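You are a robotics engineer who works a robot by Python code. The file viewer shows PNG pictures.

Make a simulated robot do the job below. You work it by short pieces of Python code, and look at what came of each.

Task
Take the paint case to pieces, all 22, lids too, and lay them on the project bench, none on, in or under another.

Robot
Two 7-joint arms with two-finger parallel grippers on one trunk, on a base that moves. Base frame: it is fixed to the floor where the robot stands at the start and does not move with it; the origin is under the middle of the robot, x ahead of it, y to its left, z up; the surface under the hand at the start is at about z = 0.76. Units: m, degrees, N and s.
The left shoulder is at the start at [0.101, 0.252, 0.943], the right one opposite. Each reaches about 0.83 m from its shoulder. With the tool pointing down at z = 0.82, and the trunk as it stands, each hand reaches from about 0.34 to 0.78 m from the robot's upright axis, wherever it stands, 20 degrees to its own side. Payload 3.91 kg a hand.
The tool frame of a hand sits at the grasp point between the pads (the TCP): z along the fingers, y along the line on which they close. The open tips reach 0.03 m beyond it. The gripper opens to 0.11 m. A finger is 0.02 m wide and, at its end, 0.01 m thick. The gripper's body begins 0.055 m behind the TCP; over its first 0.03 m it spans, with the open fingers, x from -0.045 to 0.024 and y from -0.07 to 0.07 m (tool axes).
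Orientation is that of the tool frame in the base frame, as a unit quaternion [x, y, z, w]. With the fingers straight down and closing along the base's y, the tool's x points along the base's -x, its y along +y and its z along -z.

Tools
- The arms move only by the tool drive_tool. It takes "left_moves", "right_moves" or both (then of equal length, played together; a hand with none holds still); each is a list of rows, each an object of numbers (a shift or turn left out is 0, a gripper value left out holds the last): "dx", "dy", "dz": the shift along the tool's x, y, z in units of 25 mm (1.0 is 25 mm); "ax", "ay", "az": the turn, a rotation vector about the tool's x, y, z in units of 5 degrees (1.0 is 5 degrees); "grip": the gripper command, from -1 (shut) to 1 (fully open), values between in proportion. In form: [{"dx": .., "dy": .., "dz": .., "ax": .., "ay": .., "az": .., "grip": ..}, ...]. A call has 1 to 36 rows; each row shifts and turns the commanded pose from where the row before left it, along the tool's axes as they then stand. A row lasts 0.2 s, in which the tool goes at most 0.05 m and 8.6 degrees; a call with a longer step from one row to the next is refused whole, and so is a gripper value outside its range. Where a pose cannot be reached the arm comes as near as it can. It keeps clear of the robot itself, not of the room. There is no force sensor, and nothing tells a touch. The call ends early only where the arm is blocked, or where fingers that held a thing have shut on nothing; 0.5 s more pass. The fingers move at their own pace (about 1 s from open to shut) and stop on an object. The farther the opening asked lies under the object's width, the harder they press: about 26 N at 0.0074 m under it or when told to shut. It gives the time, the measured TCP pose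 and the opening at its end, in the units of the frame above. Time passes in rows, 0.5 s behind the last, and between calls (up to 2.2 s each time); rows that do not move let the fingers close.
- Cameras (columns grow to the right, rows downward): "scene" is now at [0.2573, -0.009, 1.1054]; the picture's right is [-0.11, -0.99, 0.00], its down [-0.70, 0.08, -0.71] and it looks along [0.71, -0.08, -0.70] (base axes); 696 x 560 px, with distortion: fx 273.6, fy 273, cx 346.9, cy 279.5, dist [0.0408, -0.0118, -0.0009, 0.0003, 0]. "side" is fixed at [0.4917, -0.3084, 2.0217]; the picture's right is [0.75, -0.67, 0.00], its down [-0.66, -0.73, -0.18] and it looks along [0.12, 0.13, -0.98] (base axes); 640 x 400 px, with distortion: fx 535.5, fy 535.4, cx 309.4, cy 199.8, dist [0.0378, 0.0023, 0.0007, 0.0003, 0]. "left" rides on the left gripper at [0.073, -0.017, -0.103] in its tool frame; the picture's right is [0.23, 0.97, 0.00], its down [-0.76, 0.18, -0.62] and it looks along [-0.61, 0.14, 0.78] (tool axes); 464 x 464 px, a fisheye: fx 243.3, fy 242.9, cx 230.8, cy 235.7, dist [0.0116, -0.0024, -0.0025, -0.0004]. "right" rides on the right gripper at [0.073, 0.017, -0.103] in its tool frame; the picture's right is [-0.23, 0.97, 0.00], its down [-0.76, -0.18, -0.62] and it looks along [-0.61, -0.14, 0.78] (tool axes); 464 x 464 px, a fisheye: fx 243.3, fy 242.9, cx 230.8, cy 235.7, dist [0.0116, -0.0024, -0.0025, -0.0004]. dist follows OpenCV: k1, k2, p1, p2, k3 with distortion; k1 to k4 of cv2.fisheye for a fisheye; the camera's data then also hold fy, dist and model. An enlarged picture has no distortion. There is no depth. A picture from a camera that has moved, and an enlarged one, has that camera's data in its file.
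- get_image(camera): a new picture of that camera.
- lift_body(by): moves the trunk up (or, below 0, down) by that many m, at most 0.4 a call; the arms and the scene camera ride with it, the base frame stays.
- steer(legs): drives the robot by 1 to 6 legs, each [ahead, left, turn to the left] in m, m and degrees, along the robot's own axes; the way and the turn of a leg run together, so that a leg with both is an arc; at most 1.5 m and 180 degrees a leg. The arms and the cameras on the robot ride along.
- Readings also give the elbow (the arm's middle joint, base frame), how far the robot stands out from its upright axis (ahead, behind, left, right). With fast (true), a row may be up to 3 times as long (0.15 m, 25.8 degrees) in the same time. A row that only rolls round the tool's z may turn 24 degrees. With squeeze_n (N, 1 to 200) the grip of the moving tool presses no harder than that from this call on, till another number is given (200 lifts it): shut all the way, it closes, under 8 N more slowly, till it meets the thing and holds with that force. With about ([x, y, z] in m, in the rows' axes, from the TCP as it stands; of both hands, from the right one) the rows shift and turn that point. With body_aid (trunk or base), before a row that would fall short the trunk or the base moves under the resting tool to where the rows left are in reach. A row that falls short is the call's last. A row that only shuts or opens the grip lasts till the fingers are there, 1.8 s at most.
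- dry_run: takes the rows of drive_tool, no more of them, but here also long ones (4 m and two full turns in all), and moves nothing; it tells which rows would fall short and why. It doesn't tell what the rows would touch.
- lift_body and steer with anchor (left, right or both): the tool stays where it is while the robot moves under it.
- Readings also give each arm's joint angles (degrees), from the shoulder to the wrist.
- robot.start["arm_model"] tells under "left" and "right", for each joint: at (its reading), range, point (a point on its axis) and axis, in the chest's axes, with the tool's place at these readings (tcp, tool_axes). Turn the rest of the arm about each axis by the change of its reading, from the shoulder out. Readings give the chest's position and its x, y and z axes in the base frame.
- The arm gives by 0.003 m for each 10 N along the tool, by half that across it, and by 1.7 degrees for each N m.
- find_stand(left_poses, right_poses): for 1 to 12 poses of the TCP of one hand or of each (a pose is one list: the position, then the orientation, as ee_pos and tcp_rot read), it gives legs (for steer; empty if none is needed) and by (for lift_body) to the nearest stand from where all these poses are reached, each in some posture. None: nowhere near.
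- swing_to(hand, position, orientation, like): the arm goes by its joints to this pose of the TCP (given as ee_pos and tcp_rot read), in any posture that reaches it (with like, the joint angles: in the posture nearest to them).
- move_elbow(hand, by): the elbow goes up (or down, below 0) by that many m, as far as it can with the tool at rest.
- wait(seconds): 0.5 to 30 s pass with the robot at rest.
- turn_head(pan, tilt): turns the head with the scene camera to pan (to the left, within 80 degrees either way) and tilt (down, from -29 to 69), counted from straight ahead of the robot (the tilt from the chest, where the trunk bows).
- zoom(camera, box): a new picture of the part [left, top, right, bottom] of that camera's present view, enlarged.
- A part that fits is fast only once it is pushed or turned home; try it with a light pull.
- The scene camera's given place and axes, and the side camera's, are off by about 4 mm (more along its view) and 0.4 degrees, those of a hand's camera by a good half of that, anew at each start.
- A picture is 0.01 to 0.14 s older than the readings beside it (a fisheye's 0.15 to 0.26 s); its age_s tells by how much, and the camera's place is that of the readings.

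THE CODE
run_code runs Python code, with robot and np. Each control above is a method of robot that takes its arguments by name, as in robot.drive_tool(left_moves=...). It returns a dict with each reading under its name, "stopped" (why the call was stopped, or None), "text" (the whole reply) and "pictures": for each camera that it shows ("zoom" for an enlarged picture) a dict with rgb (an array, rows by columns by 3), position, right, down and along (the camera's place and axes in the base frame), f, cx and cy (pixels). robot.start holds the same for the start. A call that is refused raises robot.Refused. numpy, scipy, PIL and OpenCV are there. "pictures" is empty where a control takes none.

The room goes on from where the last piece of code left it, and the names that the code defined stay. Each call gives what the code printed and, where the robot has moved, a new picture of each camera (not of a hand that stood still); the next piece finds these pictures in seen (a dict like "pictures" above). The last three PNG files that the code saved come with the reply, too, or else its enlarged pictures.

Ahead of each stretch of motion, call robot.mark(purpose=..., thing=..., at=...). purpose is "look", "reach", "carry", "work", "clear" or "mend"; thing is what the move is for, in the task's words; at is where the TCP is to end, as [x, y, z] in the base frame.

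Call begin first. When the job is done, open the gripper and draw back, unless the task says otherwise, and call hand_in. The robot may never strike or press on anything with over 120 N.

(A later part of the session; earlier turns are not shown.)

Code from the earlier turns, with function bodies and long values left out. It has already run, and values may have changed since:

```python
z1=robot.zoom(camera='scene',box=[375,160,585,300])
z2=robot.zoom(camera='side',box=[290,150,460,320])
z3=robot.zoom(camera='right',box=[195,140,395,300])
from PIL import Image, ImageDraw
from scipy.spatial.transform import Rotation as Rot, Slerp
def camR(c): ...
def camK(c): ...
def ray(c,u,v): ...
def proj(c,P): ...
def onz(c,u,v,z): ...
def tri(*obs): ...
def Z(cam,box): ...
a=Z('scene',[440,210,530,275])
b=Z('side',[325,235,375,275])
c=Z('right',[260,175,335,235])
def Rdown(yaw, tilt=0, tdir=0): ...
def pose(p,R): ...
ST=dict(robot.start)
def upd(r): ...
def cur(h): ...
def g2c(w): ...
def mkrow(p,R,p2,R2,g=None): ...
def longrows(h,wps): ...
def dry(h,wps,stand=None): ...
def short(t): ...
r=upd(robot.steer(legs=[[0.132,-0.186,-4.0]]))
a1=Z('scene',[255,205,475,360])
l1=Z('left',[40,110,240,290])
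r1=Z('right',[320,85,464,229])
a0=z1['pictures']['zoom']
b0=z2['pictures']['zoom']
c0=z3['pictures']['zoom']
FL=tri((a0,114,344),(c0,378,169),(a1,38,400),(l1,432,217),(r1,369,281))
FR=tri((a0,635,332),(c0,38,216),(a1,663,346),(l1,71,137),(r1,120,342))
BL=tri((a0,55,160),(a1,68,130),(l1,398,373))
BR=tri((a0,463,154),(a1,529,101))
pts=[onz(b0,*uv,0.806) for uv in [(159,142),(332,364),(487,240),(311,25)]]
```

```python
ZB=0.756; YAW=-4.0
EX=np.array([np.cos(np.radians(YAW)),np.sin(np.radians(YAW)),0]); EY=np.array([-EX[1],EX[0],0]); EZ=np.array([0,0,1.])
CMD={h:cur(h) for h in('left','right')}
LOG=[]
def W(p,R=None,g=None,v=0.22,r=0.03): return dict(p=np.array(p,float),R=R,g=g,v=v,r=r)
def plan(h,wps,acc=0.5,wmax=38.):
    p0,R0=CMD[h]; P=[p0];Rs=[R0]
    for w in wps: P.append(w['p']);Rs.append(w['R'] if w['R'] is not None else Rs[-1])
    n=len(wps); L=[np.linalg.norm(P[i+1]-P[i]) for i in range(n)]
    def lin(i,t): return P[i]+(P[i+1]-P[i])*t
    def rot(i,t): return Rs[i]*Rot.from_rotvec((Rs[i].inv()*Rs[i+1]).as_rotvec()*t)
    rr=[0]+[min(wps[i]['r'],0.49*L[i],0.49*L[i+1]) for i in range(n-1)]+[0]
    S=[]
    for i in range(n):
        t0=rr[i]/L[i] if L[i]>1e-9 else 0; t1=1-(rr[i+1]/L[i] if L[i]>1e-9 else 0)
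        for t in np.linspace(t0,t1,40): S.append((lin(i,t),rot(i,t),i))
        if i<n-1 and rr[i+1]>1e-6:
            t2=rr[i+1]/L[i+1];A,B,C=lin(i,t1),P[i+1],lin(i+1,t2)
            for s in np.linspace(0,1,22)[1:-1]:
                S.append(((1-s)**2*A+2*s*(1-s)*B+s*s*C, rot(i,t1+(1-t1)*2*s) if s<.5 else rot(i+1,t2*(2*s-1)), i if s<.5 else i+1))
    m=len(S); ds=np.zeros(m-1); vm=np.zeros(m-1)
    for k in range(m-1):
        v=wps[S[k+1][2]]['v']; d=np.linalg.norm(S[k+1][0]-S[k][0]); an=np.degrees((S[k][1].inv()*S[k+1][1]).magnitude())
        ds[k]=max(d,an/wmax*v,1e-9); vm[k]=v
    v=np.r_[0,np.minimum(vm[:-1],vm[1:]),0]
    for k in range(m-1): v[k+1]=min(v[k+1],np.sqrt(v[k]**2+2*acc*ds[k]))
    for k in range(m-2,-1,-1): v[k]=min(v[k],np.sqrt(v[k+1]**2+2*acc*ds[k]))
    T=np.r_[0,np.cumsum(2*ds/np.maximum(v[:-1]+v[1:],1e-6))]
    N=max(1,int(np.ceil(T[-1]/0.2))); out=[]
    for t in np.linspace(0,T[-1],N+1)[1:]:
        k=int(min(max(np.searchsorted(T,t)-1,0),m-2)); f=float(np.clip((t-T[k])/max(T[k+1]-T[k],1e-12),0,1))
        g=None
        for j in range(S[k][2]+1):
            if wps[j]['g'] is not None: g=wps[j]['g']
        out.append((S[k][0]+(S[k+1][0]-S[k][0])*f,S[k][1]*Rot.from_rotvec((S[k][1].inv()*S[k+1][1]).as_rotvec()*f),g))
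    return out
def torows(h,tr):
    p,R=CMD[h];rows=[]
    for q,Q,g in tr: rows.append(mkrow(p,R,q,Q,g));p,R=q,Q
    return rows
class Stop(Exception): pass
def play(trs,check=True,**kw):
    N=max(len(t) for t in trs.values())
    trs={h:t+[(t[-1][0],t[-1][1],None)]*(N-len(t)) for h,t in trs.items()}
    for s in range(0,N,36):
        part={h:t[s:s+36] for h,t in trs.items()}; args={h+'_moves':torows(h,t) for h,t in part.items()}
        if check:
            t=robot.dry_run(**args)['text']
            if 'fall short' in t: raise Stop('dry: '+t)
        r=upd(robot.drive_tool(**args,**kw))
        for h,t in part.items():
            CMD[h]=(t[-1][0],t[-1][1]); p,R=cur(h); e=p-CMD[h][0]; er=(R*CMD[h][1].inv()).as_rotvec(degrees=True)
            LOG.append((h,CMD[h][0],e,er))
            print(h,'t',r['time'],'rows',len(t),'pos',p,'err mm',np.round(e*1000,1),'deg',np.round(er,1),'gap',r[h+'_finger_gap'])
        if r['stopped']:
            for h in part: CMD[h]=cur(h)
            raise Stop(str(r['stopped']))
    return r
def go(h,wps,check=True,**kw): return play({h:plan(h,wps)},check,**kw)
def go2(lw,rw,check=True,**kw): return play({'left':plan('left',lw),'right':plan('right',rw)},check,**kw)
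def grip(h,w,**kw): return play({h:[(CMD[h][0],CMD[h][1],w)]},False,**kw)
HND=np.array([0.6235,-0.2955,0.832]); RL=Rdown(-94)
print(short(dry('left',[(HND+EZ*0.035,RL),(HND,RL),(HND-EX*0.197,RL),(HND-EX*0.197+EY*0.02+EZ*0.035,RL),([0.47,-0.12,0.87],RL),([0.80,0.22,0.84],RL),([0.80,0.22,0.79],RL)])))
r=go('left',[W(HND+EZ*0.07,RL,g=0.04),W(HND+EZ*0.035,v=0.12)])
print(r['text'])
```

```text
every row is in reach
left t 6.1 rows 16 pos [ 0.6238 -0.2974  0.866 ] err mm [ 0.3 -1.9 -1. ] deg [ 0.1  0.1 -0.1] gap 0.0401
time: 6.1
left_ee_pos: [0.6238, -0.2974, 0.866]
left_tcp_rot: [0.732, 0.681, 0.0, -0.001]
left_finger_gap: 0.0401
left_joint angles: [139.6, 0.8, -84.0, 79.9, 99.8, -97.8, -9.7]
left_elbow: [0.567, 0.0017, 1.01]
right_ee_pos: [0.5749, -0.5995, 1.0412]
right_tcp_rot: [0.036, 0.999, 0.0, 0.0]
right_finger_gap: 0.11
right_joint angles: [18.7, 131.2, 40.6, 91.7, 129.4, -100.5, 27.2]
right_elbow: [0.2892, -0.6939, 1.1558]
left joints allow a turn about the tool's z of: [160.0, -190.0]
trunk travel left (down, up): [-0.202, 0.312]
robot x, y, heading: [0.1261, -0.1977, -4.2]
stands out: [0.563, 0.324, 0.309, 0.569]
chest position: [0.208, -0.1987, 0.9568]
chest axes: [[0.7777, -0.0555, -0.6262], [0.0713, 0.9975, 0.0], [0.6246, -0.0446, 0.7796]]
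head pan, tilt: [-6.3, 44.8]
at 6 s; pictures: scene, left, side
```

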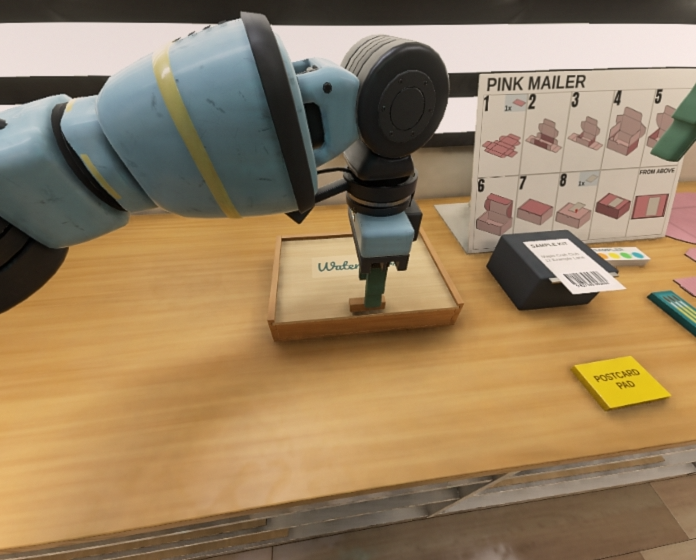

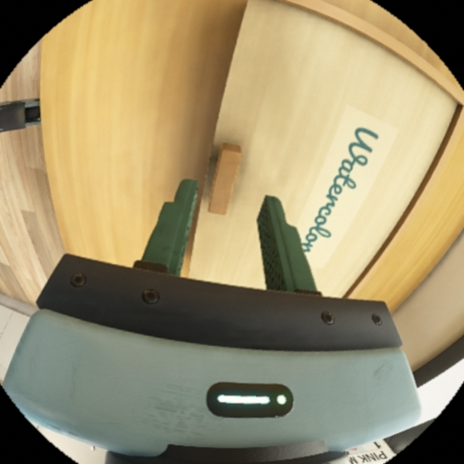

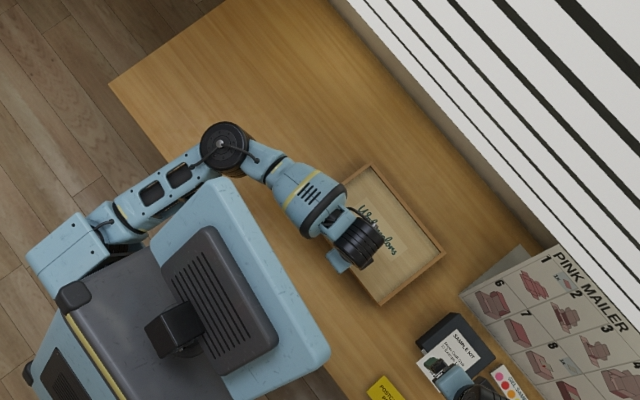

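```python
_n=[0]
def show(c,polys=(),pts=(),scale=2,crop=None):
    im=Image.fromarray(np.asarray(c['rgb']).astype(np.uint8)); im=im.resize((im.width*scale,im.height*scale),Image.LANCZOS); d=ImageDraw.Draw(im)
    for P in polys:
        uv=(proj(c,P)+.5)*scale; d.line([tuple(x) for x in uv]+[tuple(uv[0])],fill=(255,0,255),width=1)
    for P in pts:
        u,v=(proj(c,P)[0]+.5)*scale; d.line([(u-6,v),(u+6,v)],fill=(255,0,0)); d.line([(u,v-6),(u,v+6)],fill=(255,0,0))
    if crop: im=im.crop(crop)
    _n[0]+=1; im.save(f'v{_n[0]:03d}.png')
def tips(h,p=None,R=None,g=None):
    if p is None: p,R=cur(h)
    if g is None: g=ST[h+'_finger_gap']
    return [np.array([p+R.apply([x,s*(g/2+y),0.03]) for x,y in [(-.01,0),(.01,0),(.01,.01),(-.01,.01)]]) for s in(1,-1)]
def rect(c,lx,ly,yaw=YAW):
    R=Rot.from_euler('z',yaw,degrees=True); return np.array([np.array(c)+R.apply([sx*lx/2,sy*ly/2,0]) for sx,sy in[(1,1),(1,-1),(-1,-1),(-1,1)]])
l2=Z('left',[160,125,300,265])
show(l2,tips('left')+[rect([0.6235,-0.2955,0.816],0.013,0.05)])
a2=Z('scene',[335,255,415,320]); show(a2,tips('left')+[rect([0.6235,-0.2955,0.816],0.013,0.05)],scale=1)
```

```text
at 6 s; pictures: v001.png, v002.png
```

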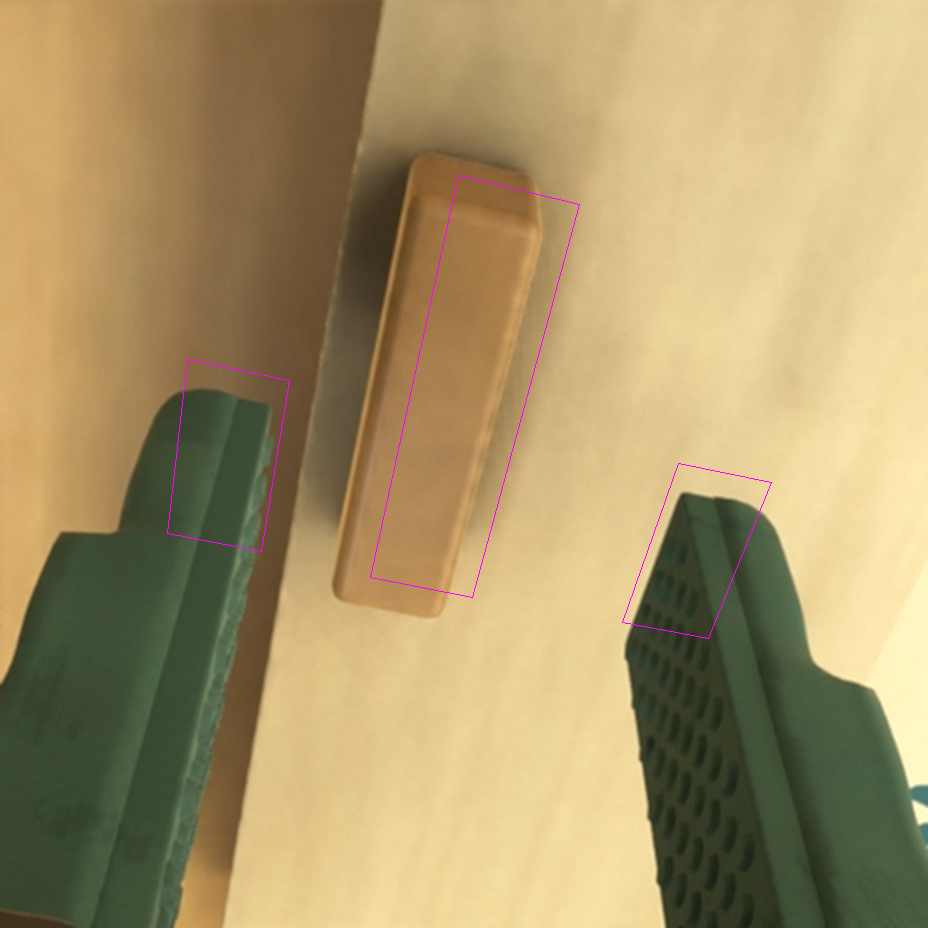

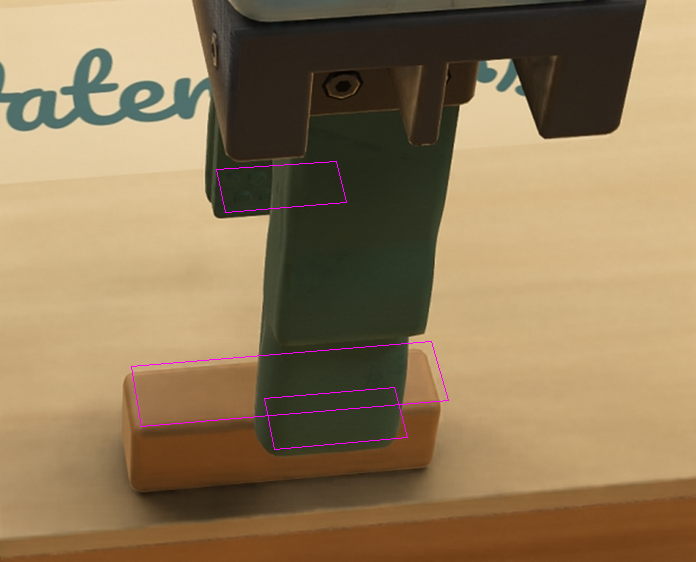

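```python
HND=np.array([0.6205,-0.2945,0.8335])
robot.mark(purpose='reach',thing='sliding lid of the paint case',at=HND.tolist())
go('left',[W(HND,g=0.028,v=0.08)])
grip('left',0.0)
l3=Z('left',[160,125,300,265]); a3=Z('scene',[335,275,415,340])
robot.mark(purpose='work',thing='sliding lid of the paint case',at=(HND-EX*0.197).tolist())
go('left',[W(HND-EX*0.02,v=0.05)])
a4=Z('scene',[255,205,475,360])
```

```text
left t 7.1 rows 3 pos [ 0.6215 -0.296   0.8368] err mm [ 1.  -1.5  3.3] deg [-0.  -0.2 -0.2] gap 0.0277
left t 7.9 rows 1 pos [ 0.6201 -0.2963  0.8366] err mm [-0.4 -1.8  3.1] deg [-0.  -0.2 -0.2] gap 0.0137
left t 8.8 rows 3 pos [ 0.6031 -0.2945  0.8374] err mm [ 2.6 -1.4  3.9] deg [-0.1 -0.4 -0.5] gap 0.0136
at 9 s; pictures: scene, left, side, 070_zoom.png, 071_zoom.png, 074_zoom.png
```

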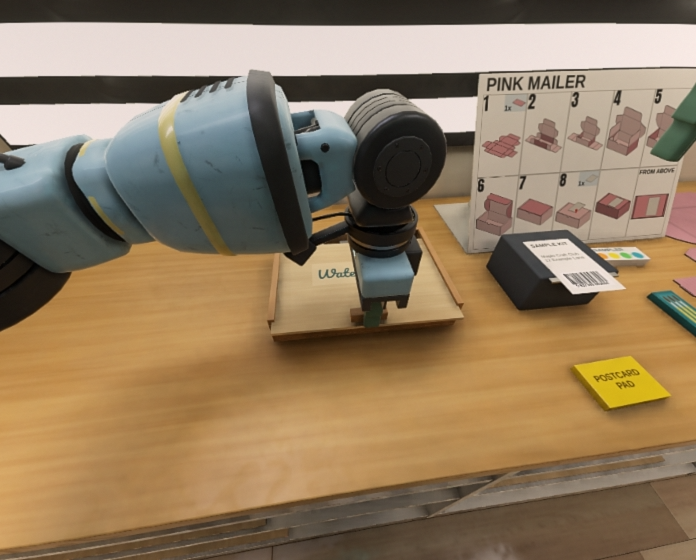

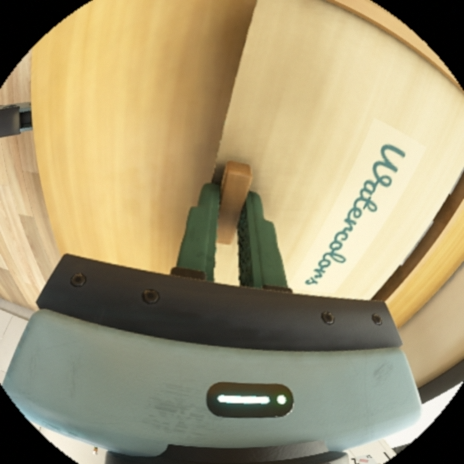

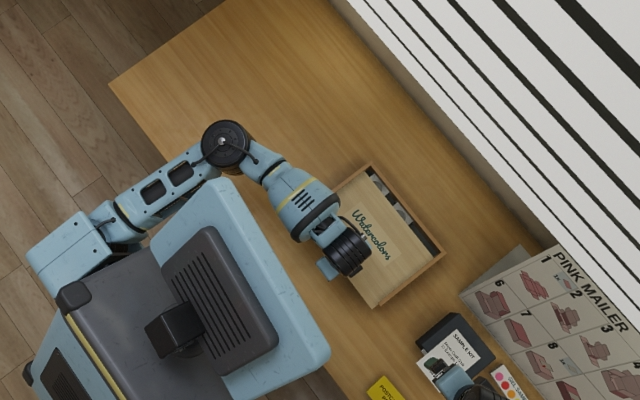

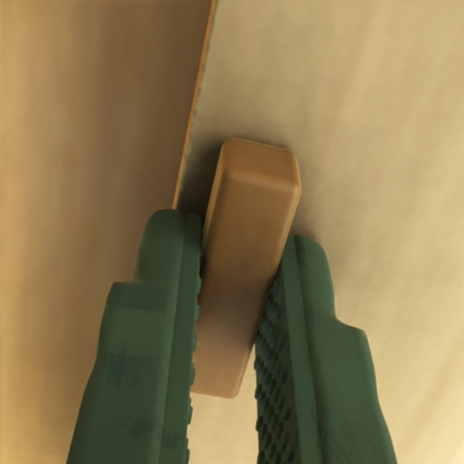

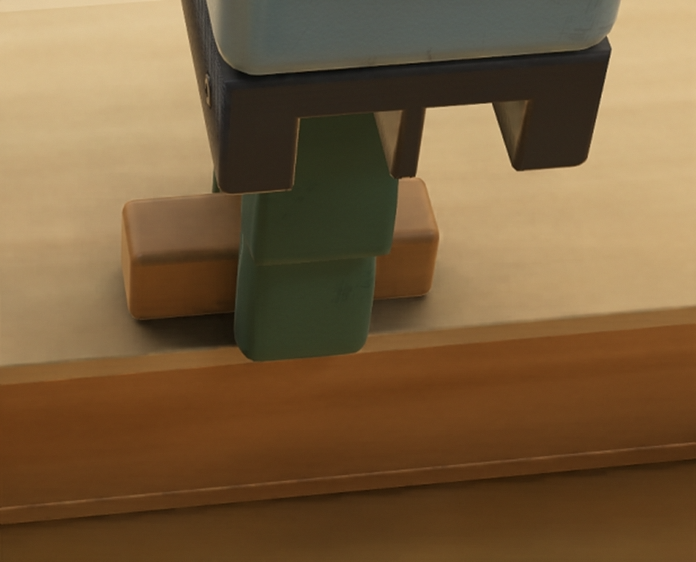

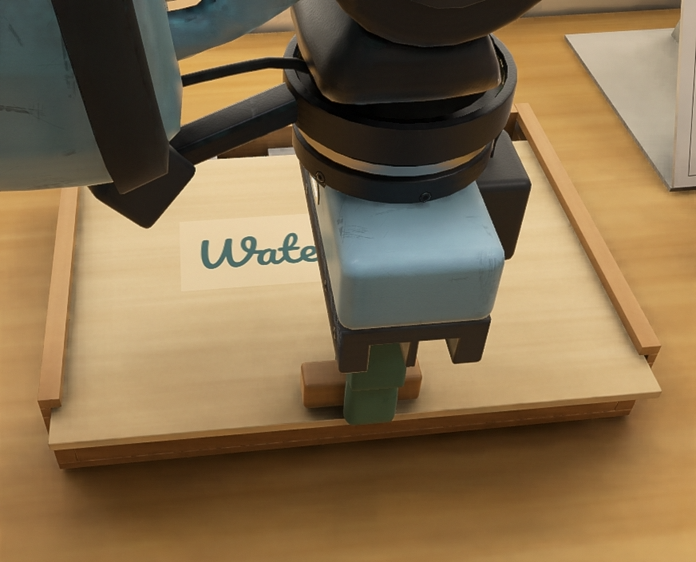

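```python
a5=Z('scene',[335,285,415,350]); show(a5,tips('left'),scale=1)
l5=Z('left',[160,125,300,265]); show(l5,tips('left'),scale=2)
print(a5['position'],a4['position'],a3['position'],a2['position'],a1['position'])
print(l5['position'],l3['position'],l2['position'])
print(ST)
```

```text
5.2, 89.1]\nleft_elbow: [0.3957, 0.34, 1.0754]\nright_ee_pos: [0.4791, -0.3736, 1.0404]\nright_tcp_rot: [0.001, 1.0, 0.0, 0.0]\nright_finger_gap: 0.11\nright_joint angles: [18.9, 131.2, 40.7, 91.5, 129.4, -100.6, 27.2]\nright_elbow: [0.2047, -0.4895, 1.1526]\ntrunk travel left (down, up): [-0.202, 0.312]\nrobot x, y, heading: [0.0001, 0.001, -0.1]\nstands out: [0.528, 0.324, 0.409, 0.569]\nchest position: [0.0834, -0.0003, 0.9561]\nchest axes: [[0.779, 0.0, -0.627], [0.0, 1.0, 0.0], [0.627, 0.0, 0.779]]\nhead pan, tilt: [-6.3, 44.8]', 'time': 8.8, 'left_ee_pos': [0.6031, -0.2945, 0.8374], 'left_tcp_rot': [0.734, 0.679, 0.002, 0.003], 'left_finger_gap': 0.0136, 'left_joint angles': [136.6, 2.4, -84.9, 87.5, 97.1, -95.6, -4.5], 'left_elbow': [0.5709, 0.0108, 0.991], 'right_ee_pos': [0.5749, -0.5997, 1.0411], 'right_tcp_rot': [0.036, 0.999, 0.0, 0.0], 'right_finger_gap': 0.11, 'right_joint angles': [18.7, 131.2, 40.6, 91.7, 129.4, -100.5, 27.2], 'right_elbow': [0.2892, -0.6939, 1.1558], 'trunk travel left (down, up)': [-0.202, 0.312], 'robot x, y, heading': [0.1262, -0.1977, -4.2], 'stands out': [0.54, 0.324, 0.312, 0.57], 'chest position': [0.208, -0.199, 0.9568], 'chest axes': [[0.7777, -0.0555, -0.6262], [0.0713, 0.9975, 0.0002], [0.6246, -0.0448, 0.7797]], 'head pan, tilt': [-6.3, 44.8], 'pictures': {'scene': {'position': array([ 0.2573, -0.009 ,  1.1054]), 'right': array([-0.1093, -0.994 ,  0.    ]), 'down': array([-0.6999,  0.077 , -0.7101]), 'along': array([ 0.7058, -0.0776, -0.7041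]), 'f': 273.6, 'cx': 346.9, 'cy': 279.5, 'fy': 273.0, 'dist': array([ 0.0408, -0.0118, -0.0009,  0.0003,  0.    ]), 'model': 'radial', 'age_s': 0.038, 'rgb': array([[[ 56,  65,  68],
        [ 57,  67,  68],
        [ 57,  67,  68],
        ...,
        [ 49,  43,  37],
        [ 50,  44,  37],
        [ 49,  43,  37]],

       [[ 59,  68,  69],
        [ 58,  68,  68],
        [ 58,  68,  69],
        ...,
        [ 49,  43,  37],
        [ 48,  42,  36],
        [ 50,  44,  38]],

       [[ 58,  68,  68],
        [ 58,  67,  68],
        [ 56,  66,  67],
        ...,
        [ 51,  45,  39],
        [ 50,  45,  38],
        [ 51,  45,  39]],

       ...,

       [[155, 121,  88],
        [156, 121,  89],
        [156, 121,  90],
        ...,
        [131, 107,  80],
        [133, 108,  81],
        [132, 107,  80]],

       [[154, 120,  88],
        [156, 122,  89],
        [157, 122,  90],
        ...,
        [130, 106,  79],
        [130, 105,  79],
        [132, 106,  80]],

       [[154, 120,  88],
        [158, 123,  91],
        [158, 123,  90],
        ...,
        [130, 105,  79],
        [130, 105,  79],
        [129, 104,  77]]], shape=(560, 696, 3), dtype=uint8)}, 'right': {'position': array([ 0.406 , -0.3562,  1.1429]), 'right': array([0.2282, 0.9737, 0.0007]), 'down': array([ 0.762 , -0.179 ,  0.6224]), 'along': array([ 0.606 , -0.1414, -0.7828]), 'f': 243.3, 'cx': 230.8, 'cy': 235.7, 'fy': 242.9, 'dist': array([ 0.0116, -0.0024, -0.0025, -0.0004]), 'model': 'fisheye', 'age_s': 0.205, 'rgb': array([[[0, 0, 0],
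        [0, 0, 0],
        [0, 1, 0],
        ...,
        [1, 1, 2],
        [0, 1, 1],
        [0, 0, 0]],

       [[0, 0, 0],
        [0, 0, 0],
        [0, 0, 0],
        ...,
        [0, 0, 0],
        [0, 0, 0],
        [0, 0, 0]],

       [[1, 0, 1],
        [2, 1, 2],
        [0, 0, 1],
        ...,
        [0, 0, 0],
        [0, 0, 0],
        [0, 0, 0]],

       ...,

       [[1, 0, 0],
        [0, 0, 0],
        [0, 0, 0],
        ...,
        [1, 2, 1],
        [0, 0, 0],
        [0, 0, 0]],

       [[0, 0, 0],
        [1, 1, 0],
        [0, 0, 0],
        ...,
        [0, 0, 1],
        [0, 1, 1],
        [0, 2, 1]],

       [[0, 0, 0],
        [1, 1, 0],
        [0, 0, 0],
        ...,
        [0, 0, 0],
        [0, 0, 0],
        [0, 0, 0]]], shape=(464, 464, 3), dtype=uint8)}, 'left': {'position': array([0.3536, 0.0503, 1.1283]), 'right': array([-0.2278,  0.9737, -0.0004]), 'down': array([0.7617, 0.1785, 0.6228]), 'along': array([ 0.6066,  0.1416, -0.7823]), 'f': 243.3, 'cx': 230.8, 'cy': 235.7, 'fy': 242.9, 'dist': array([ 0.0116, -0.0024, -0.0025, -0.0004]), 'model': 'fisheye', 'age_s': 0.208, 'rgb': array([[[0, 0, 1],
        [0, 0, 0],
        [1, 1, 1],
        ...,
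        [1, 0, 0],
        [1, 0, 0],
        [1, 1, 0]],

       [[1, 2, 2],
        [0, 0, 0],
        [0, 0, 0],
        ...,
        [0, 0, 0],
        [0, 0, 0],
        [2, 3, 2]],

       [[0, 1, 1],
        [0, 0, 0],
        [1, 0, 1],
        ...,
        [0, 0, 0],
        [0, 1, 0],
        [0, 1, 0]],

       ...,

       [[0, 0, 0],
        [0, 1, 0],
        [0, 0, 0],
        ...,
        [0, 1, 1],
        [1, 2, 2],
        [0, 0, 0]],

       [[0, 0, 1],
        [0, 0, 0],
        [0, 1, 0],
        ...,
        [1, 1, 1],
        [0, 0, 0],
        [0, 0, 0]],

       [[0, 0, 1],
        [0, 0, 0],
        [1, 0, 0],
        ...,
        [1, 1, 1],
        [1, 0, 0],
        [2, 1, 0]]], shape=(464, 464, 3), dtype=uint8)}, 'side': {'position': array([ 0.4917, -0.3084,  2.0217]), 'right': array([ 0.7459, -0.6661,  0.    ]), 'down': array([-0.6558, -0.7343, -0.1754]), 'along': array([ 0.1169,  0.1309, -0.9845]), 'f': 535.5, 'cx': 309.4, 'cy': 199.8, 'fy': 535.4, 'dist': array([0.0378, 0.0023, 0.0007, 0.0003, 0.    ]), 'model': 'radial', 'age_s': 0.023, 'rgb': array([[[ 86,  70,  51],
        [ 86,  69,  51],
        [ 85,  68,  49],
        ...,
        [203, 202, 199],
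        [202, 201, 197],
        [204, 202, 198]],

       [[ 87,  72,  52],
        [ 86,  70,  51],
        [ 85,  68,  49],
        ...,
        [202, 201, 198],
        [203, 202, 199],
        [202, 202, 198]],

       [[ 85,  70,  50],
        [ 87,  71,  52],
        [ 86,  70,  51],
        ...,
        [202, 201, 197],
        [204, 203, 199],
        [203, 202, 199]],

       ...,

       [[ 96, 111, 114],
        [ 96, 111, 113],
        [ 96, 110, 113],
        ...,
        [108,  91,  82],
        [108,  89,  80],
        [107,  90,  80]],

       [[ 96, 110, 113],
        [ 97, 112, 114],
        [ 96, 111, 114],
        ...,
        [106,  89,  80],
        [107,  89,  80],
        [107,  89,  80]],

       [[ 94, 109, 112],
        [ 96, 111, 114],
        [ 94, 109, 112],
        ...,
        [106,  88,  79],
        [107,  88,  80],
        [107,  89,  80]]], shape=(400, 640, 3), dtype=uint8)}}, 'arm_model': {'left': {'at': [150.45, 19.76, -66.76, 98.37, 117.16, -115.17, 89.14], 'range': [[-66.0, 170.0], [-23.0, 147.0], [-147.0, 147.0], [2.0, 144.0], [-164.0, 164.0], [-115.0, 115.0], [-172.0, 172.0]], 'point': [[0.02, 0.182, 0.0], [0.02, 0.252, 0.0], [0.0663, 0.2858, 0.0817], [0.1688, 0.3386, 0.2864], [0.1566, 0.2559, 0.3462], [0.1032, 0.0669, 0.4174], [0.1377, 0.0669, 0.3746]], 'axis': [[0.0, -1.0, 0.0], [-0.8699, 0.0, 0.4932], [-0.4642, -0.3381, -0.8187], [0.8651, -0.3713, -0.3372], [0.2556, 0.9048, -0.3407], [-0.7789, -0.0161, -0.6269], [-0.627, 0.0005, 0.779]], 'slides': [False, False, False, False, False, False, False], 'tcp': [0.2224, 0.0668, 0.2694], 'tool_axes': [[-0.779, -0.0011, -0.627], [-0.0006, 1.0, -0.0011], [0.627, -0.0005, -0.779]]}, 'right': {'at': [18.85, 131.21, 40.65, 91.55, 129.42, -100.62, 27.2], 'range': [[-66.0, 170.0], [-23.0, 147.0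], [-147.0, 147.0], [2.0, 144.0], [-164.0, 164.0], [-115.0, 115.0], [-172.0, 172.0]], 'point': [[0.02, -0.182, 0.0], [0.02, -0.252, 0.0], [-0.0013, -0.3271, 0.0622], [-0.0341, -0.4895, 0.2288], [0.0156, -0.4675, 0.316], [0.1336, -0.3737, 0.4606], [0.1681, -0.3737, 0.4178]], 'axis': [[0.0, -1.0, 0.0], [-0.9463, 0.0, -0.3231], [-0.2129, -0.7523, 0.6235], [-0.801, 0.4998, 0.3296], [0.5651, 0.4493, 0.6919], [0.3558, -0.8894, 0.287], [0.6274, -0.0002, -0.7787]], 'slides': [False, False, False, False, False, False, False], 'tcp': [0.2528, -0.3737, 0.3126], 'tool_axes': [[-0.7787, 0.0, -0.6274], [0.0001, 1.0, -0.0002], [0.6274, -0.0002, -0.7787]]}}, "left joints allow a turn about the tool's z of": [160.0, -180.0]}
at 9 s; pictures: v003.png, v004.png
```

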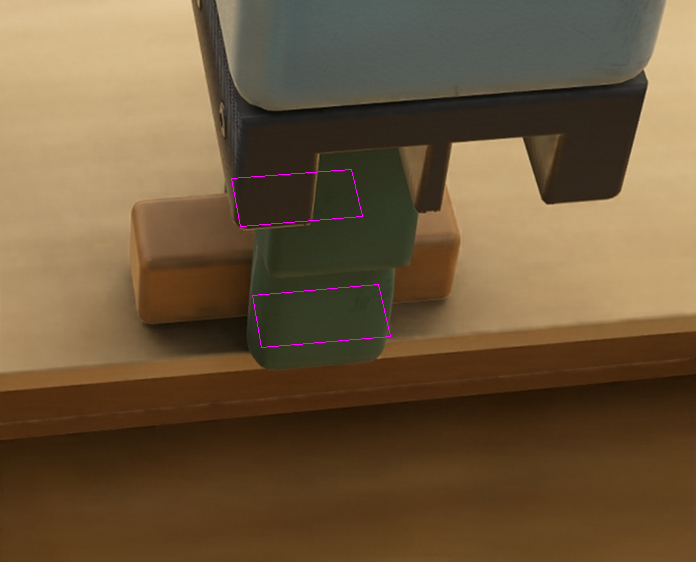

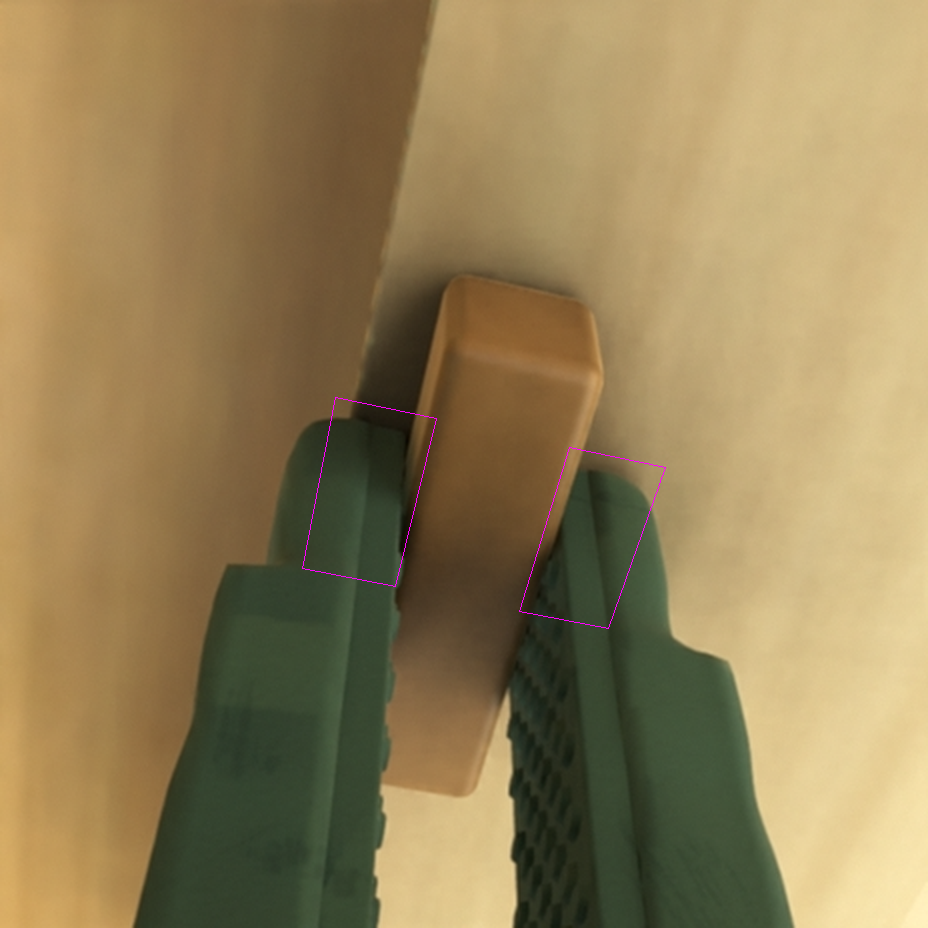

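```python
for k in('pictures','text','arm_model'): ST.pop(k,None)
r=go('left',[W(HND-EX*0.200,v=0.11)])
a4=Z('side',[280,150,460,320])
```

```text
left t 11.3 rows 10 pos [ 0.4211 -0.2805  0.8345] err mm [0.1 0.  1. ] deg [-0.2  0.  -0.2] gap 0.0137
at 11 s; pictures: scene, left, side, 080_zoom.png
```

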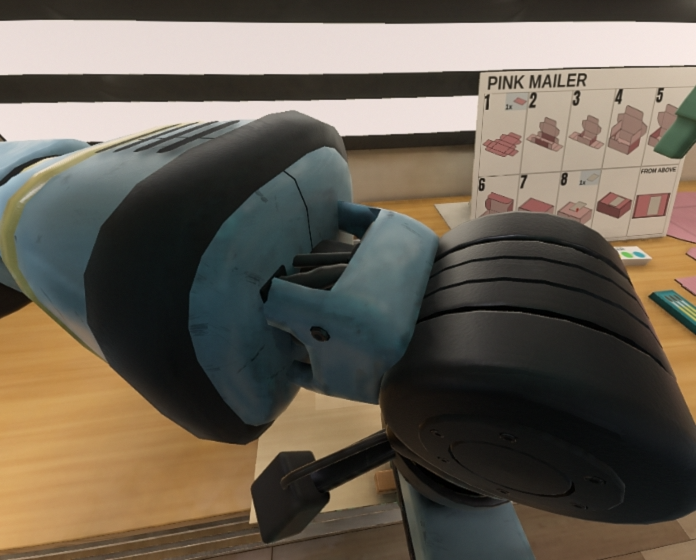

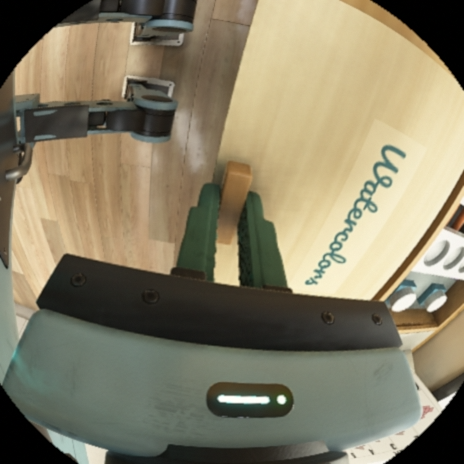

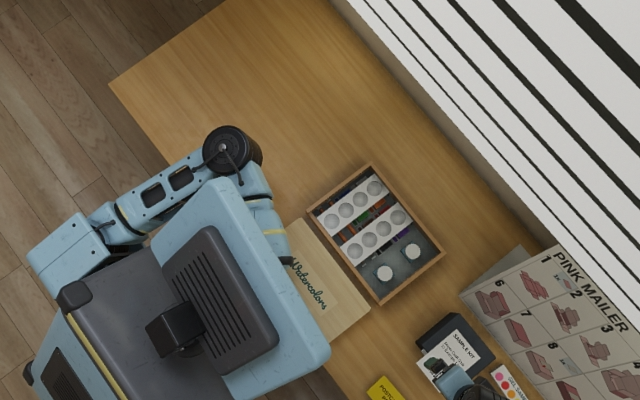

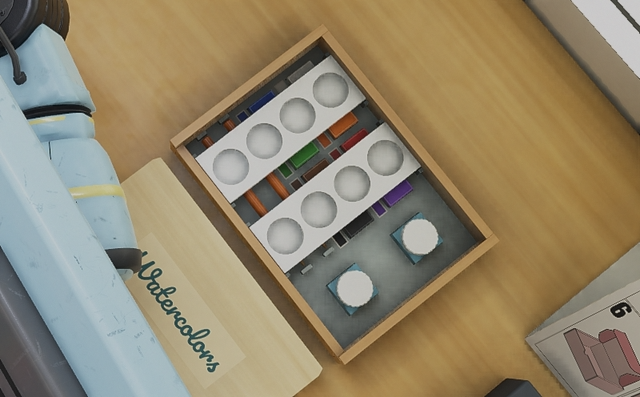

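```python
LID=np.array([0.79,0.22,0.7945])
robot.mark(purpose='carry',thing='sliding lid of the paint case',at=LID.tolist())
p0=CMD['left'][0]
r=go('left',[W(p0+EY*0.02+EZ*0.032,v=0.1,r=0.012),W([0.48,-0.12,0.868],r=0.08),W(LID+EZ*0.035,r=0.02),W(LID,v=0.05)])
l5=Z('left',[160,125,300,265])
```

```text
left t 15.7 rows 21 pos [0.7892 0.219  0.7948] err mm [-0.8 -1.   0.3] deg [-0.2 -0.1 -0.2] gap 0.0137
at 16 s; pictures: scene, left, side, 084_zoom.png
```

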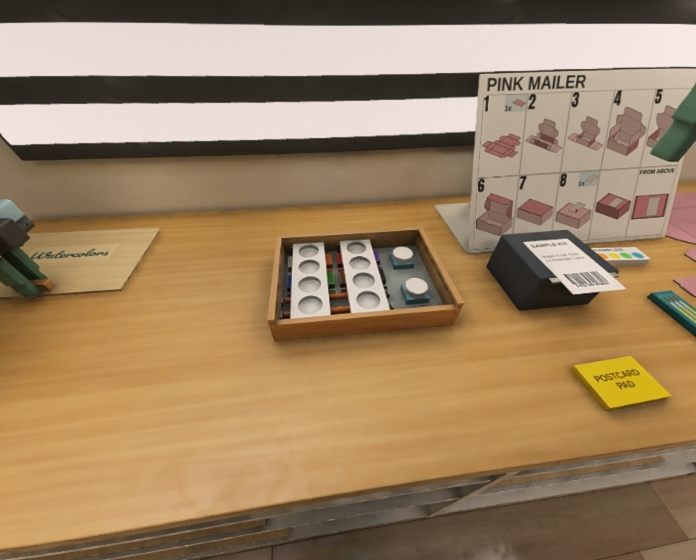

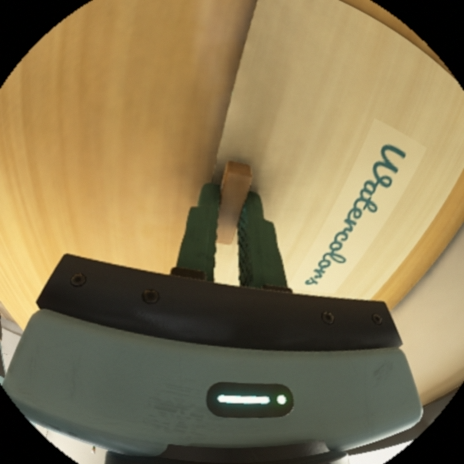

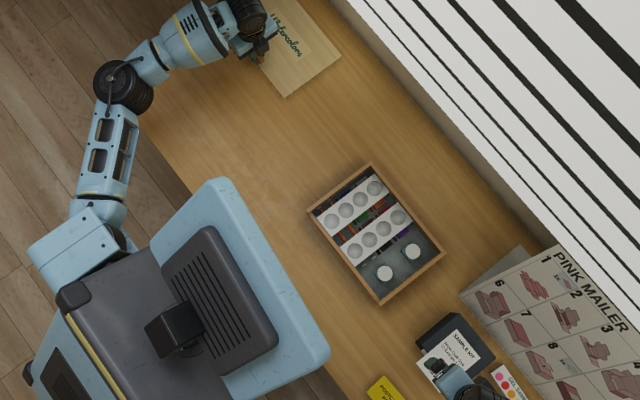

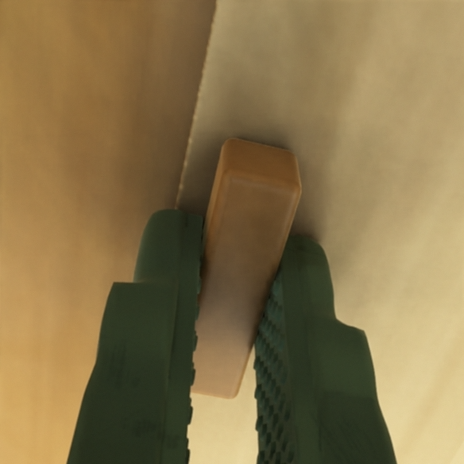

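```python
q=Z('scene',[10,215,170,310]); A=Z('scene',[270,215,450,345]); B=Z('side',[305,175,445,290])
```

```text
at 16 s; pictures: 086_zoom.png, 087_zoom.png, 088_zoom.png
```

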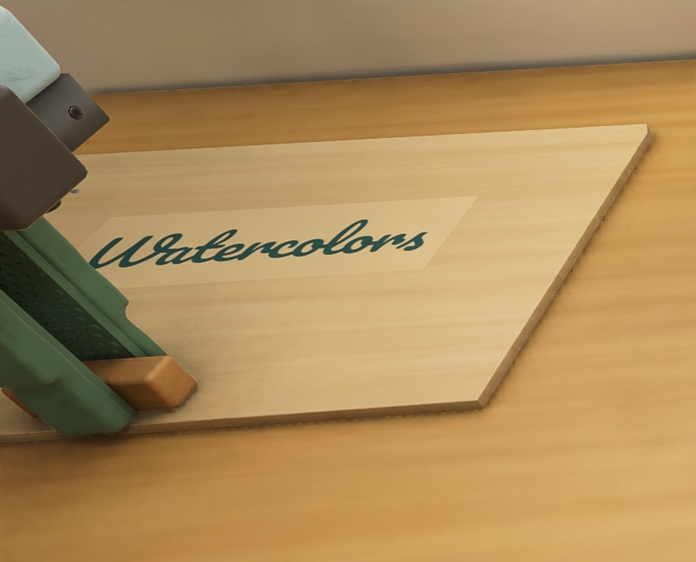

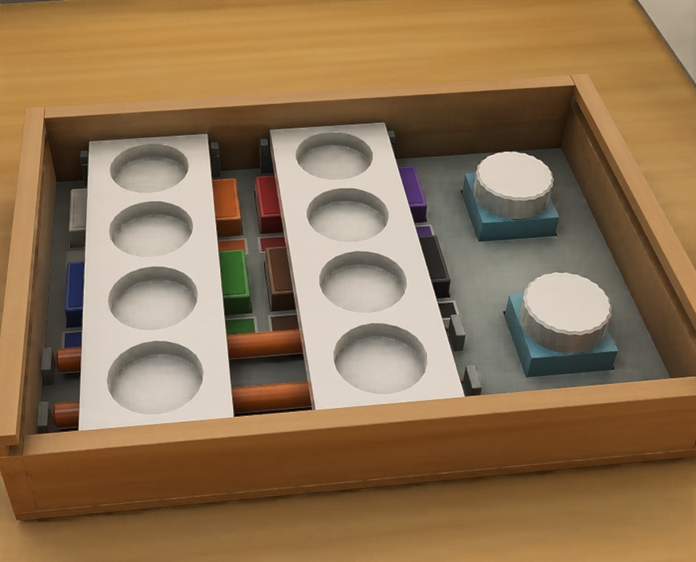

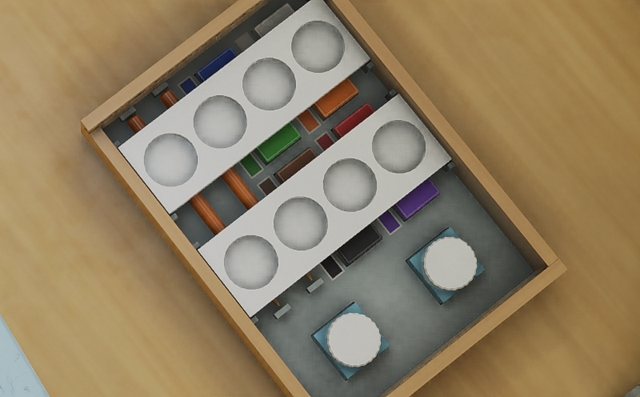

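```python
A1=Z('scene',[275,230,395,327]); A2=Z('scene',[360,230,470,320]); C1=Z('right',[335,105,464,215])
```

```text
at 16 s; pictures: 089_zoom.png, 090_zoom.png, 091_zoom.png
```

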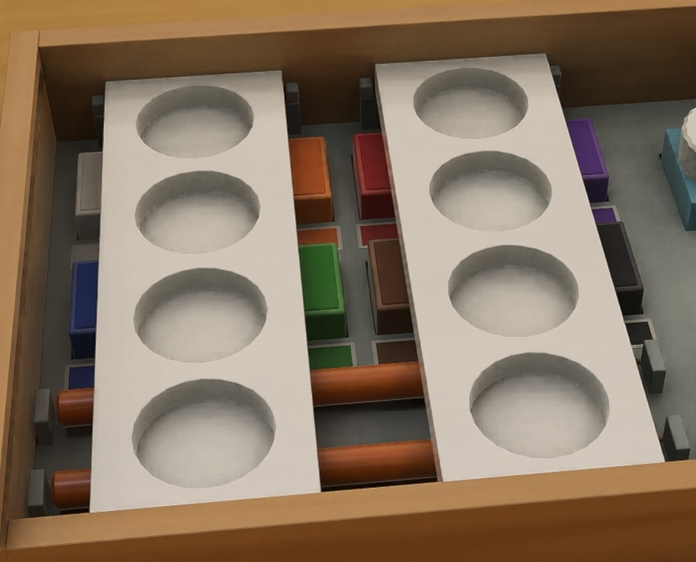

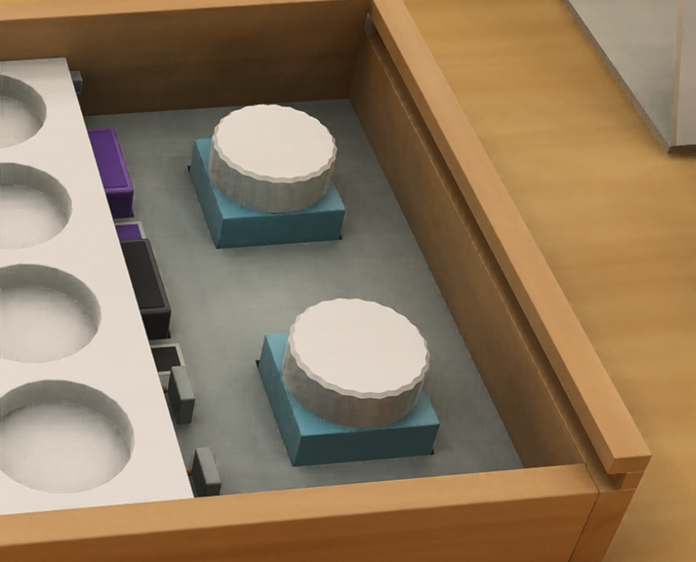

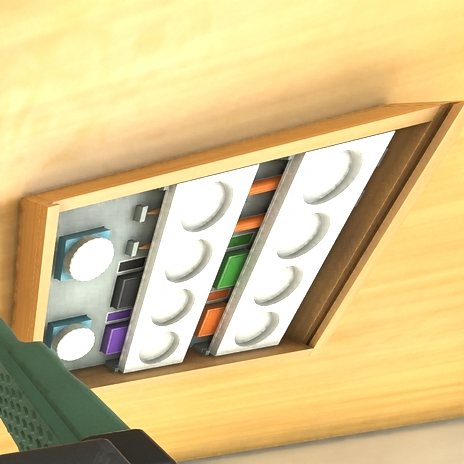

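```python
from scipy.optimize import least_squares
# observations: name -> list of (pic, camname, shot, u, v)
OBS={}
def ob(name,*items): OBS.setdefault(name,[]).extend(items)
def O(c,cam,shot): return lambda u,v:(c,cam,shot,u,v)
s0=O(a0,'scene',0);d0=O(b0,'side',0);r0=O(c0,'right',0);s0h=O(a,'scene',0);d0h=O(b,'side',0);r0h=O(c,'right',0)
s1=O(a1,'scene',1);L1=O(l1,'left',1);R1=O(r1,'right',1);L2=O(l2,'left',2);s2=O(a2,'scene',2)
sA=O(A,'scene',3);dB=O(B,'side',0);sA1=O(A1,'scene',3);sA2=O(A2,'scene',3);rC=O(C1,'right',3)
ob('FL',s0(114,344),r0(378,169),s1(38,400),L1(432,217),R1(369,281),d0(159,142),dB(80,122))
ob('FR',s0(635,332),r0(38,216),s1(663,346),L1(71,137),R1(120,342),d0(332,364),sA2(652,455),rC(48,207))
ob('BL',s0(55,160),s1(68,130),L1(398,373),d0(311,25),sA(26,108),sA1(12,32),rC(313,349))
ob('BR',s0(463,154),s1(529,101),d0(487,240),sA(588,74),dB(567,268))
ob('FLb',s0(102,417),r0(348,144),s1(59,468),L1(433,194),sA(16,519),rC(386,103))
ob('FRb',s0(583,405),r0(42,187),s1(631,414),L1(119,121),R1(105,337),rC(21,197))
ob('hFL',s0h(259,267),r0h(316,213),s1(300,349),L1(293,196),d0h(201,117),L2(207,94),s2(133,434))
ob('hFR',s0h(481,262),r0h(133,241),s1(416,340),L1(226,183),d0h(336,289),L2(168,300),s2(442,405))
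ob('hBR',s0h(457,227),r0h(136,277),s1(411,321),L1(227,199),d0h(381,253),L2(220,309),s2(428,348))
ob('hBL',s0h(242,232),r0h(313,252),d0h(246,80),L2(271,110),s2(123,373))
ob('p1BL',sA1(106,81),sA(89,141),rC(279,344))
ob('p1BR',sA1(281,71),sA(207,134),dB(371,56),rC(215,355))
ob('p2BL',sA1(376,64),sA(271,129),dB(400,93),rC(182,361))
ob('p2BR',sA1(546,54),sA(385,122),dB(452,160),rC(122,372))
ob('o_FR',sA1(331,197),dB(325,118),rC(200,338))
ob('j1FL',sA2(299,436),dB(311,335),sA(529,354))
ob('j1FR',sA2(440,423),dB(348,381),sA(617,346),rC(58,238))
ob('j1BL',sA2(265,336),dB(355,301),sA(508,296))
ob('j2FL',sA2(221,218),dB(406,262),sA(481,222))
ob('j2FR',sA2(345,209),dB(441,306),sA(559,216),rC(47,322))
ob('j2BL',sA2(194,141),dB(450,228),sA(465,174))
def corr(c,m,sh=None):
    R=camR(c); p=np.array(c['position'])+R@m[:3]; R=R@Rot.from_rotvec(m[3:]).as_matrix()
    if sh is not None: p=p+sh[:3]; R=Rot.from_rotvec(sh[3:]).as_matrix()@R
    d=dict(c); d.update(position=p,right=R[:,0],down=R[:,1],along=R[:,2]); return d
CAMS=['scene','side','left','right']
def bundle(extra=None):
    names=list(OBS); shots=sorted({(o[1],o[2]) for n in names for o in OBS[n]})
    x0=np.r_[np.zeros(24+6*len(shots)),np.concatenate([tri(*[(o[0],o[3],o[4]) for o in OBS[n]])[0] for n in names])]
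    sg={'scene':[.003,.003,.006]+[.005]*3,'side':[.003,.003,.006]+[.005]*3,'left':[.0018,.0018,.003]+[.003]*3,'right':[.0018,.0018,.003]+[.003]*3}
    def un(x): return {c:x[6*i:6*i+6] for i,c in enumerate(CAMS)},{s:x[24+6*i:30+6*i] for i,s in enumerate(shots)},dict(zip(names,x[24+6*len(shots):].reshape(-1,3)))
    def f(x,v=False):
        M,SH,P=un(x); r=[M[c]/sg[c] for c in CAMS]+[SH[s]/([.0009]*3+[.0012]*3 if s[0] in('left','right') else [.0004]*3+[.0008]*3) for s in shots]
        cc={}
        for n in names:
            for c,cam,shot,u,vv in OBS[n]:
                if id(c) not in cc: cc[id(c)]=corr(c,M[cam],SH[(cam,shot)])
                e=proj(cc[id(c)],P[n])[0]-[u,vv]; dist=np.linalg.norm(P[n]-c['position']); s=np.hypot(1.0,(0.0005 if n[0]=='h' else 0.0002)*c['f']/dist)
                r.append(e/s)
                if v and np.abs(e/s).max()>2: print('  out',n,cam,shot,e)
        if extra: r+=extra(M,SH,P)
        return np.concatenate(r)
    s=least_squares(f,x0,x_scale=0.001,loss='soft_l1',f_scale=2); f(s.x,True); return un(s.x)
MC,SH,PT=bundle()
for k,m in MC.items(): print(k,m[:3]*1000,np.degrees(m[3:]))
for k,m in SH.items(): print(k,m[:3]*1000,np.degrees(m[3:]))
d=(PT['FL']-PT['FR'])+(PT['BL']-PT['BR']); print('yaw',np.degrees(np.arctan2(d[1],d[0]))-90)
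for k,p in PT.items(): print(k,p,np.round([(p-PT['FL'])@EX*1000,(p-PT['FL'])@EY*1000],1))
```

```text
out BL right 3 [1.9528 4.2879]
  out p1BR side 0 [-0.8733  2.2111]
  out p1BR right 3 [-2.9021  0.1603]
  out p2BL right 3 [-2.5554  0.2292]
  out o_FR side 0 [ 3.0493 -1.6442]
  out o_FR right 3 [  1.1934 -27.2591]
  out j1FL scene 3 [0.6494 3.0232]
  out j1FR scene 3 [1.142  3.9447]
  out j1FR right 3 [4.3842 2.4129]
  out j2FR side 0 [ 0.3639 -2.4501]
  out j2FR right 3 [5.7049 3.2141]
scene [-0.4282 -0.1407  0.6526] [0.2795 0.3476 0.0199]
side [ 0.7355 -0.3428 -1.4957] [ 0.1816  0.0974 -0.0586]
left [ 1.0306 -0.9028  0.8993] [0.0664 0.0393 0.009 ]
right [ 0.2264  0.3223 -2.0718] [0.0608 0.0151 0.0417]
('left', 1) [-0.2733  0.0636 -0.1974] [0.0015 0.0129 0.0045]
('left', 2) [ 0.1623 -0.1125 -0.0035] [-0.0016 -0.0026 -0.0017]
('right', 0) [0.0119 0.0398 0.0537] [-0.0042 -0.0015  0.0118]
('right', 1) [-0.2332  0.2618 -0.2601] [-0.0052  0.0128  0.0015]
('right', 3) [ 0.1895 -0.232   0.4012] [ 0.0182 -0.0041 -0.0171]
('scene', 0) [-0.0642 -0.0904  0.0918] [-0.0177  0.0099 -0.0012]
('scene', 1) [ 0.1896 -0.0485 -0.1289] [-0.0043 -0.0066 -0.0029]
('scene', 2) [0.1275 0.1303 0.0517] [ 0.0079 -0.0113  0.0094]
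('scene', 3) [-0.246   0.0116 -0.0158] [ 0.007   0.0013 -0.0111]
('side', 0) [ 0.0129 -0.005   0.0076] [ 0.0015 -0.005   0.001 ]
yaw -4.156150968786079
FL [ 0.6176 -0.1584  0.8118] [0. 0.]
FR [ 0.5978 -0.4295  0.8122] [  -0.8 -271.7]
BL [ 0.8095 -0.1721  0.8124] [192.4  -0.2]
BR [ 0.7898 -0.4432  0.8127] [ 191.7 -272. ]
FLb [ 0.6171 -0.1586  0.7619] [-0.5 -0.2]
FRb [ 0.5983 -0.429   0.7608] [  -0.4 -271.2]
hFL [ 0.6159 -0.2697  0.821 ] [   6.1 -111.1]
hFR [ 0.6128 -0.3194  0.821 ] [   6.5 -160.9]
hBR [ 0.6253 -0.3203  0.8209] [  19.1 -160.9]
hBL [ 0.6288 -0.2709  0.821 ] [  19.1 -111.4]
p1BL [ 0.7942 -0.1992  0.8012] [179.  -28.3]
p1BR [ 0.7938 -0.2545  0.7981] [182.5 -83.5]
p2BL [ 0.7911 -0.2852  0.7988] [ 182.  -114.4]
p2BR [ 0.7868 -0.3409  0.7986] [ 181.5 -170.2]
o_FR [ 0.749  -0.264   0.7809] [138.5 -96.2]
j1FL [ 0.639  -0.3644  0.7868] [  35.7 -203.9]
j1FR [ 0.6383 -0.4022  0.7841] [  37.7 -241.7]
j1BL [ 0.676  -0.3684  0.7839] [  72.9 -205.3]
j2FL [ 0.7198 -0.37    0.7874] [ 116.8 -204. ]
j2FR [ 0.7181 -0.4067  0.7862] [ 117.6 -240.7]
j2BL [ 0.7576 -0.374   0.7846] [ 154.7 -205.3]
at 16 s; pictures: none, as the robot has not moved
```

```python
def onplane(c,u,v,p,n):
    o,d=ray(c,u,v); return o+d*((np.array(p)-o)@n)/(d@n)
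p2=np.array([0.6238,-0.2974,0.866]);R2=Rot.from_quat([0.732,0.681,0,-0.001])
for k in('o_FR','j1FL','j1FR','j2FL','j2FR','j1BL','j2BL'): OBS.pop(k)
OBS['tipA']=[L2(340,245.5),s2(216,217)]
def extra(M,SH,P):
    t=R2.inv().apply(P['tipA']-p2-SH[('left',2)][:3])
    cc=corr(l2,M['left']); e=proj(cc,p2+R2.apply(t*[1,-1,1]))[0]-[135,201]
    return [(t-[0.009,0.021,0.03])/[0.001,0.001,0.0005],e/1.0]
MC,SH,PT=bundle(extra)
for k,m in MC.items(): print(k,m[:3]*1000,np.degrees(m[3:]))
for k,p in PT.items(): print(k,p,np.round([(p-PT['FL'])@EX*1000,(p-PT['FL'])@EY*1000],1))
print(R2.inv().apply(PT['tipA']-p2))
cc=corr(l2,MC['left'])
for uv in [(681,492),(750,508),(780,550),(812,662),(873,690),(927,850),(271,403),(185,392),(150,430),(117,532),(62,533),(0,685)]:
    print(uv,np.round(R2.inv().apply(onplane(cc,uv[0]/2-.5,uv[1]/2-.5,p2+R2.apply([0.009,0,0]),R2.apply([1,0,0]))-p2)*1000,1))
f1=Z('scene',[0,190,80,310])
f2=Z('right',[365,125,440,200])
```

```text
out BL right 3 [3.0711 4.0516]
scene [-0.1316  0.6294  1.6581] [0.3343 0.35   0.0101]
side [ 1.3091 -0.9502 -0.3641] [0.1324 0.0654 0.0224]
left [ 0.4799 -1.8149  1.8659] [ 0.0302  0.0384 -0.0201]
right [-0.3826 -0.2179 -1.7121] [0.061  0.0161 0.0912]
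FL [ 0.6173 -0.1588  0.8114] [0. 0.]
FR [ 0.598  -0.4295  0.8116] [  -0.4 -271.5]
BL [ 0.8093 -0.1724  0.812 ] [192.4  -0.2]
BR [ 0.7891 -0.4429  0.8126] [ 191.2 -271.5]
FLb [ 0.6172 -0.159   0.7612] [-0.1 -0.2]
FRb [ 0.5984 -0.4293  0.76  ] [  -0.1 -271.2]
hFL [ 0.6156 -0.2698  0.8206] [   6.  -110.9]
hFR [ 0.6125 -0.3194  0.8206] [   6.4 -160.6]
hBR [ 0.625  -0.3203  0.8205] [  18.9 -160.6]
hBL [ 0.6284 -0.271   0.8207] [  18.9 -111.2]
p1BL [ 0.7951 -0.1993  0.8001] [180.1 -28.1]
p1BR [ 0.7936 -0.2546  0.7978] [182.5 -83.4]
p2BL [ 0.7909 -0.2854  0.7985] [ 182.  -114.2]
p2BR [ 0.7867 -0.341   0.7982] [ 181.6 -170. ]
tipA [ 0.6456 -0.2899  0.8362] [  37.3 -128.9]
[0.009  0.0212 0.0298]
(681, 492) [ 9.  20.9 29.3]
(750, 508) [ 9.  28.2 29. ]
(780, 550) [ 9.  30.1 21.5]
(812, 662) [ 9.  29.7  2.5]
(873, 690) [ 9.  34.8 -0. ]
(927, 850) [  9.   34.5 -20.5]
(271, 403) [  9.  -20.9  30. ]
(185, 392) [  9.  -29.   28.5]
(150, 430) [  9.  -30.8  19.7]
(117, 532) [  9.  -30.5   1.7]
(62, 533) [  9.  -34.5  -0. ]
(0, 685) [  9.  -34.3 -20.5]
at 16 s; pictures: 092_zoom.png, 093_zoom.png
```

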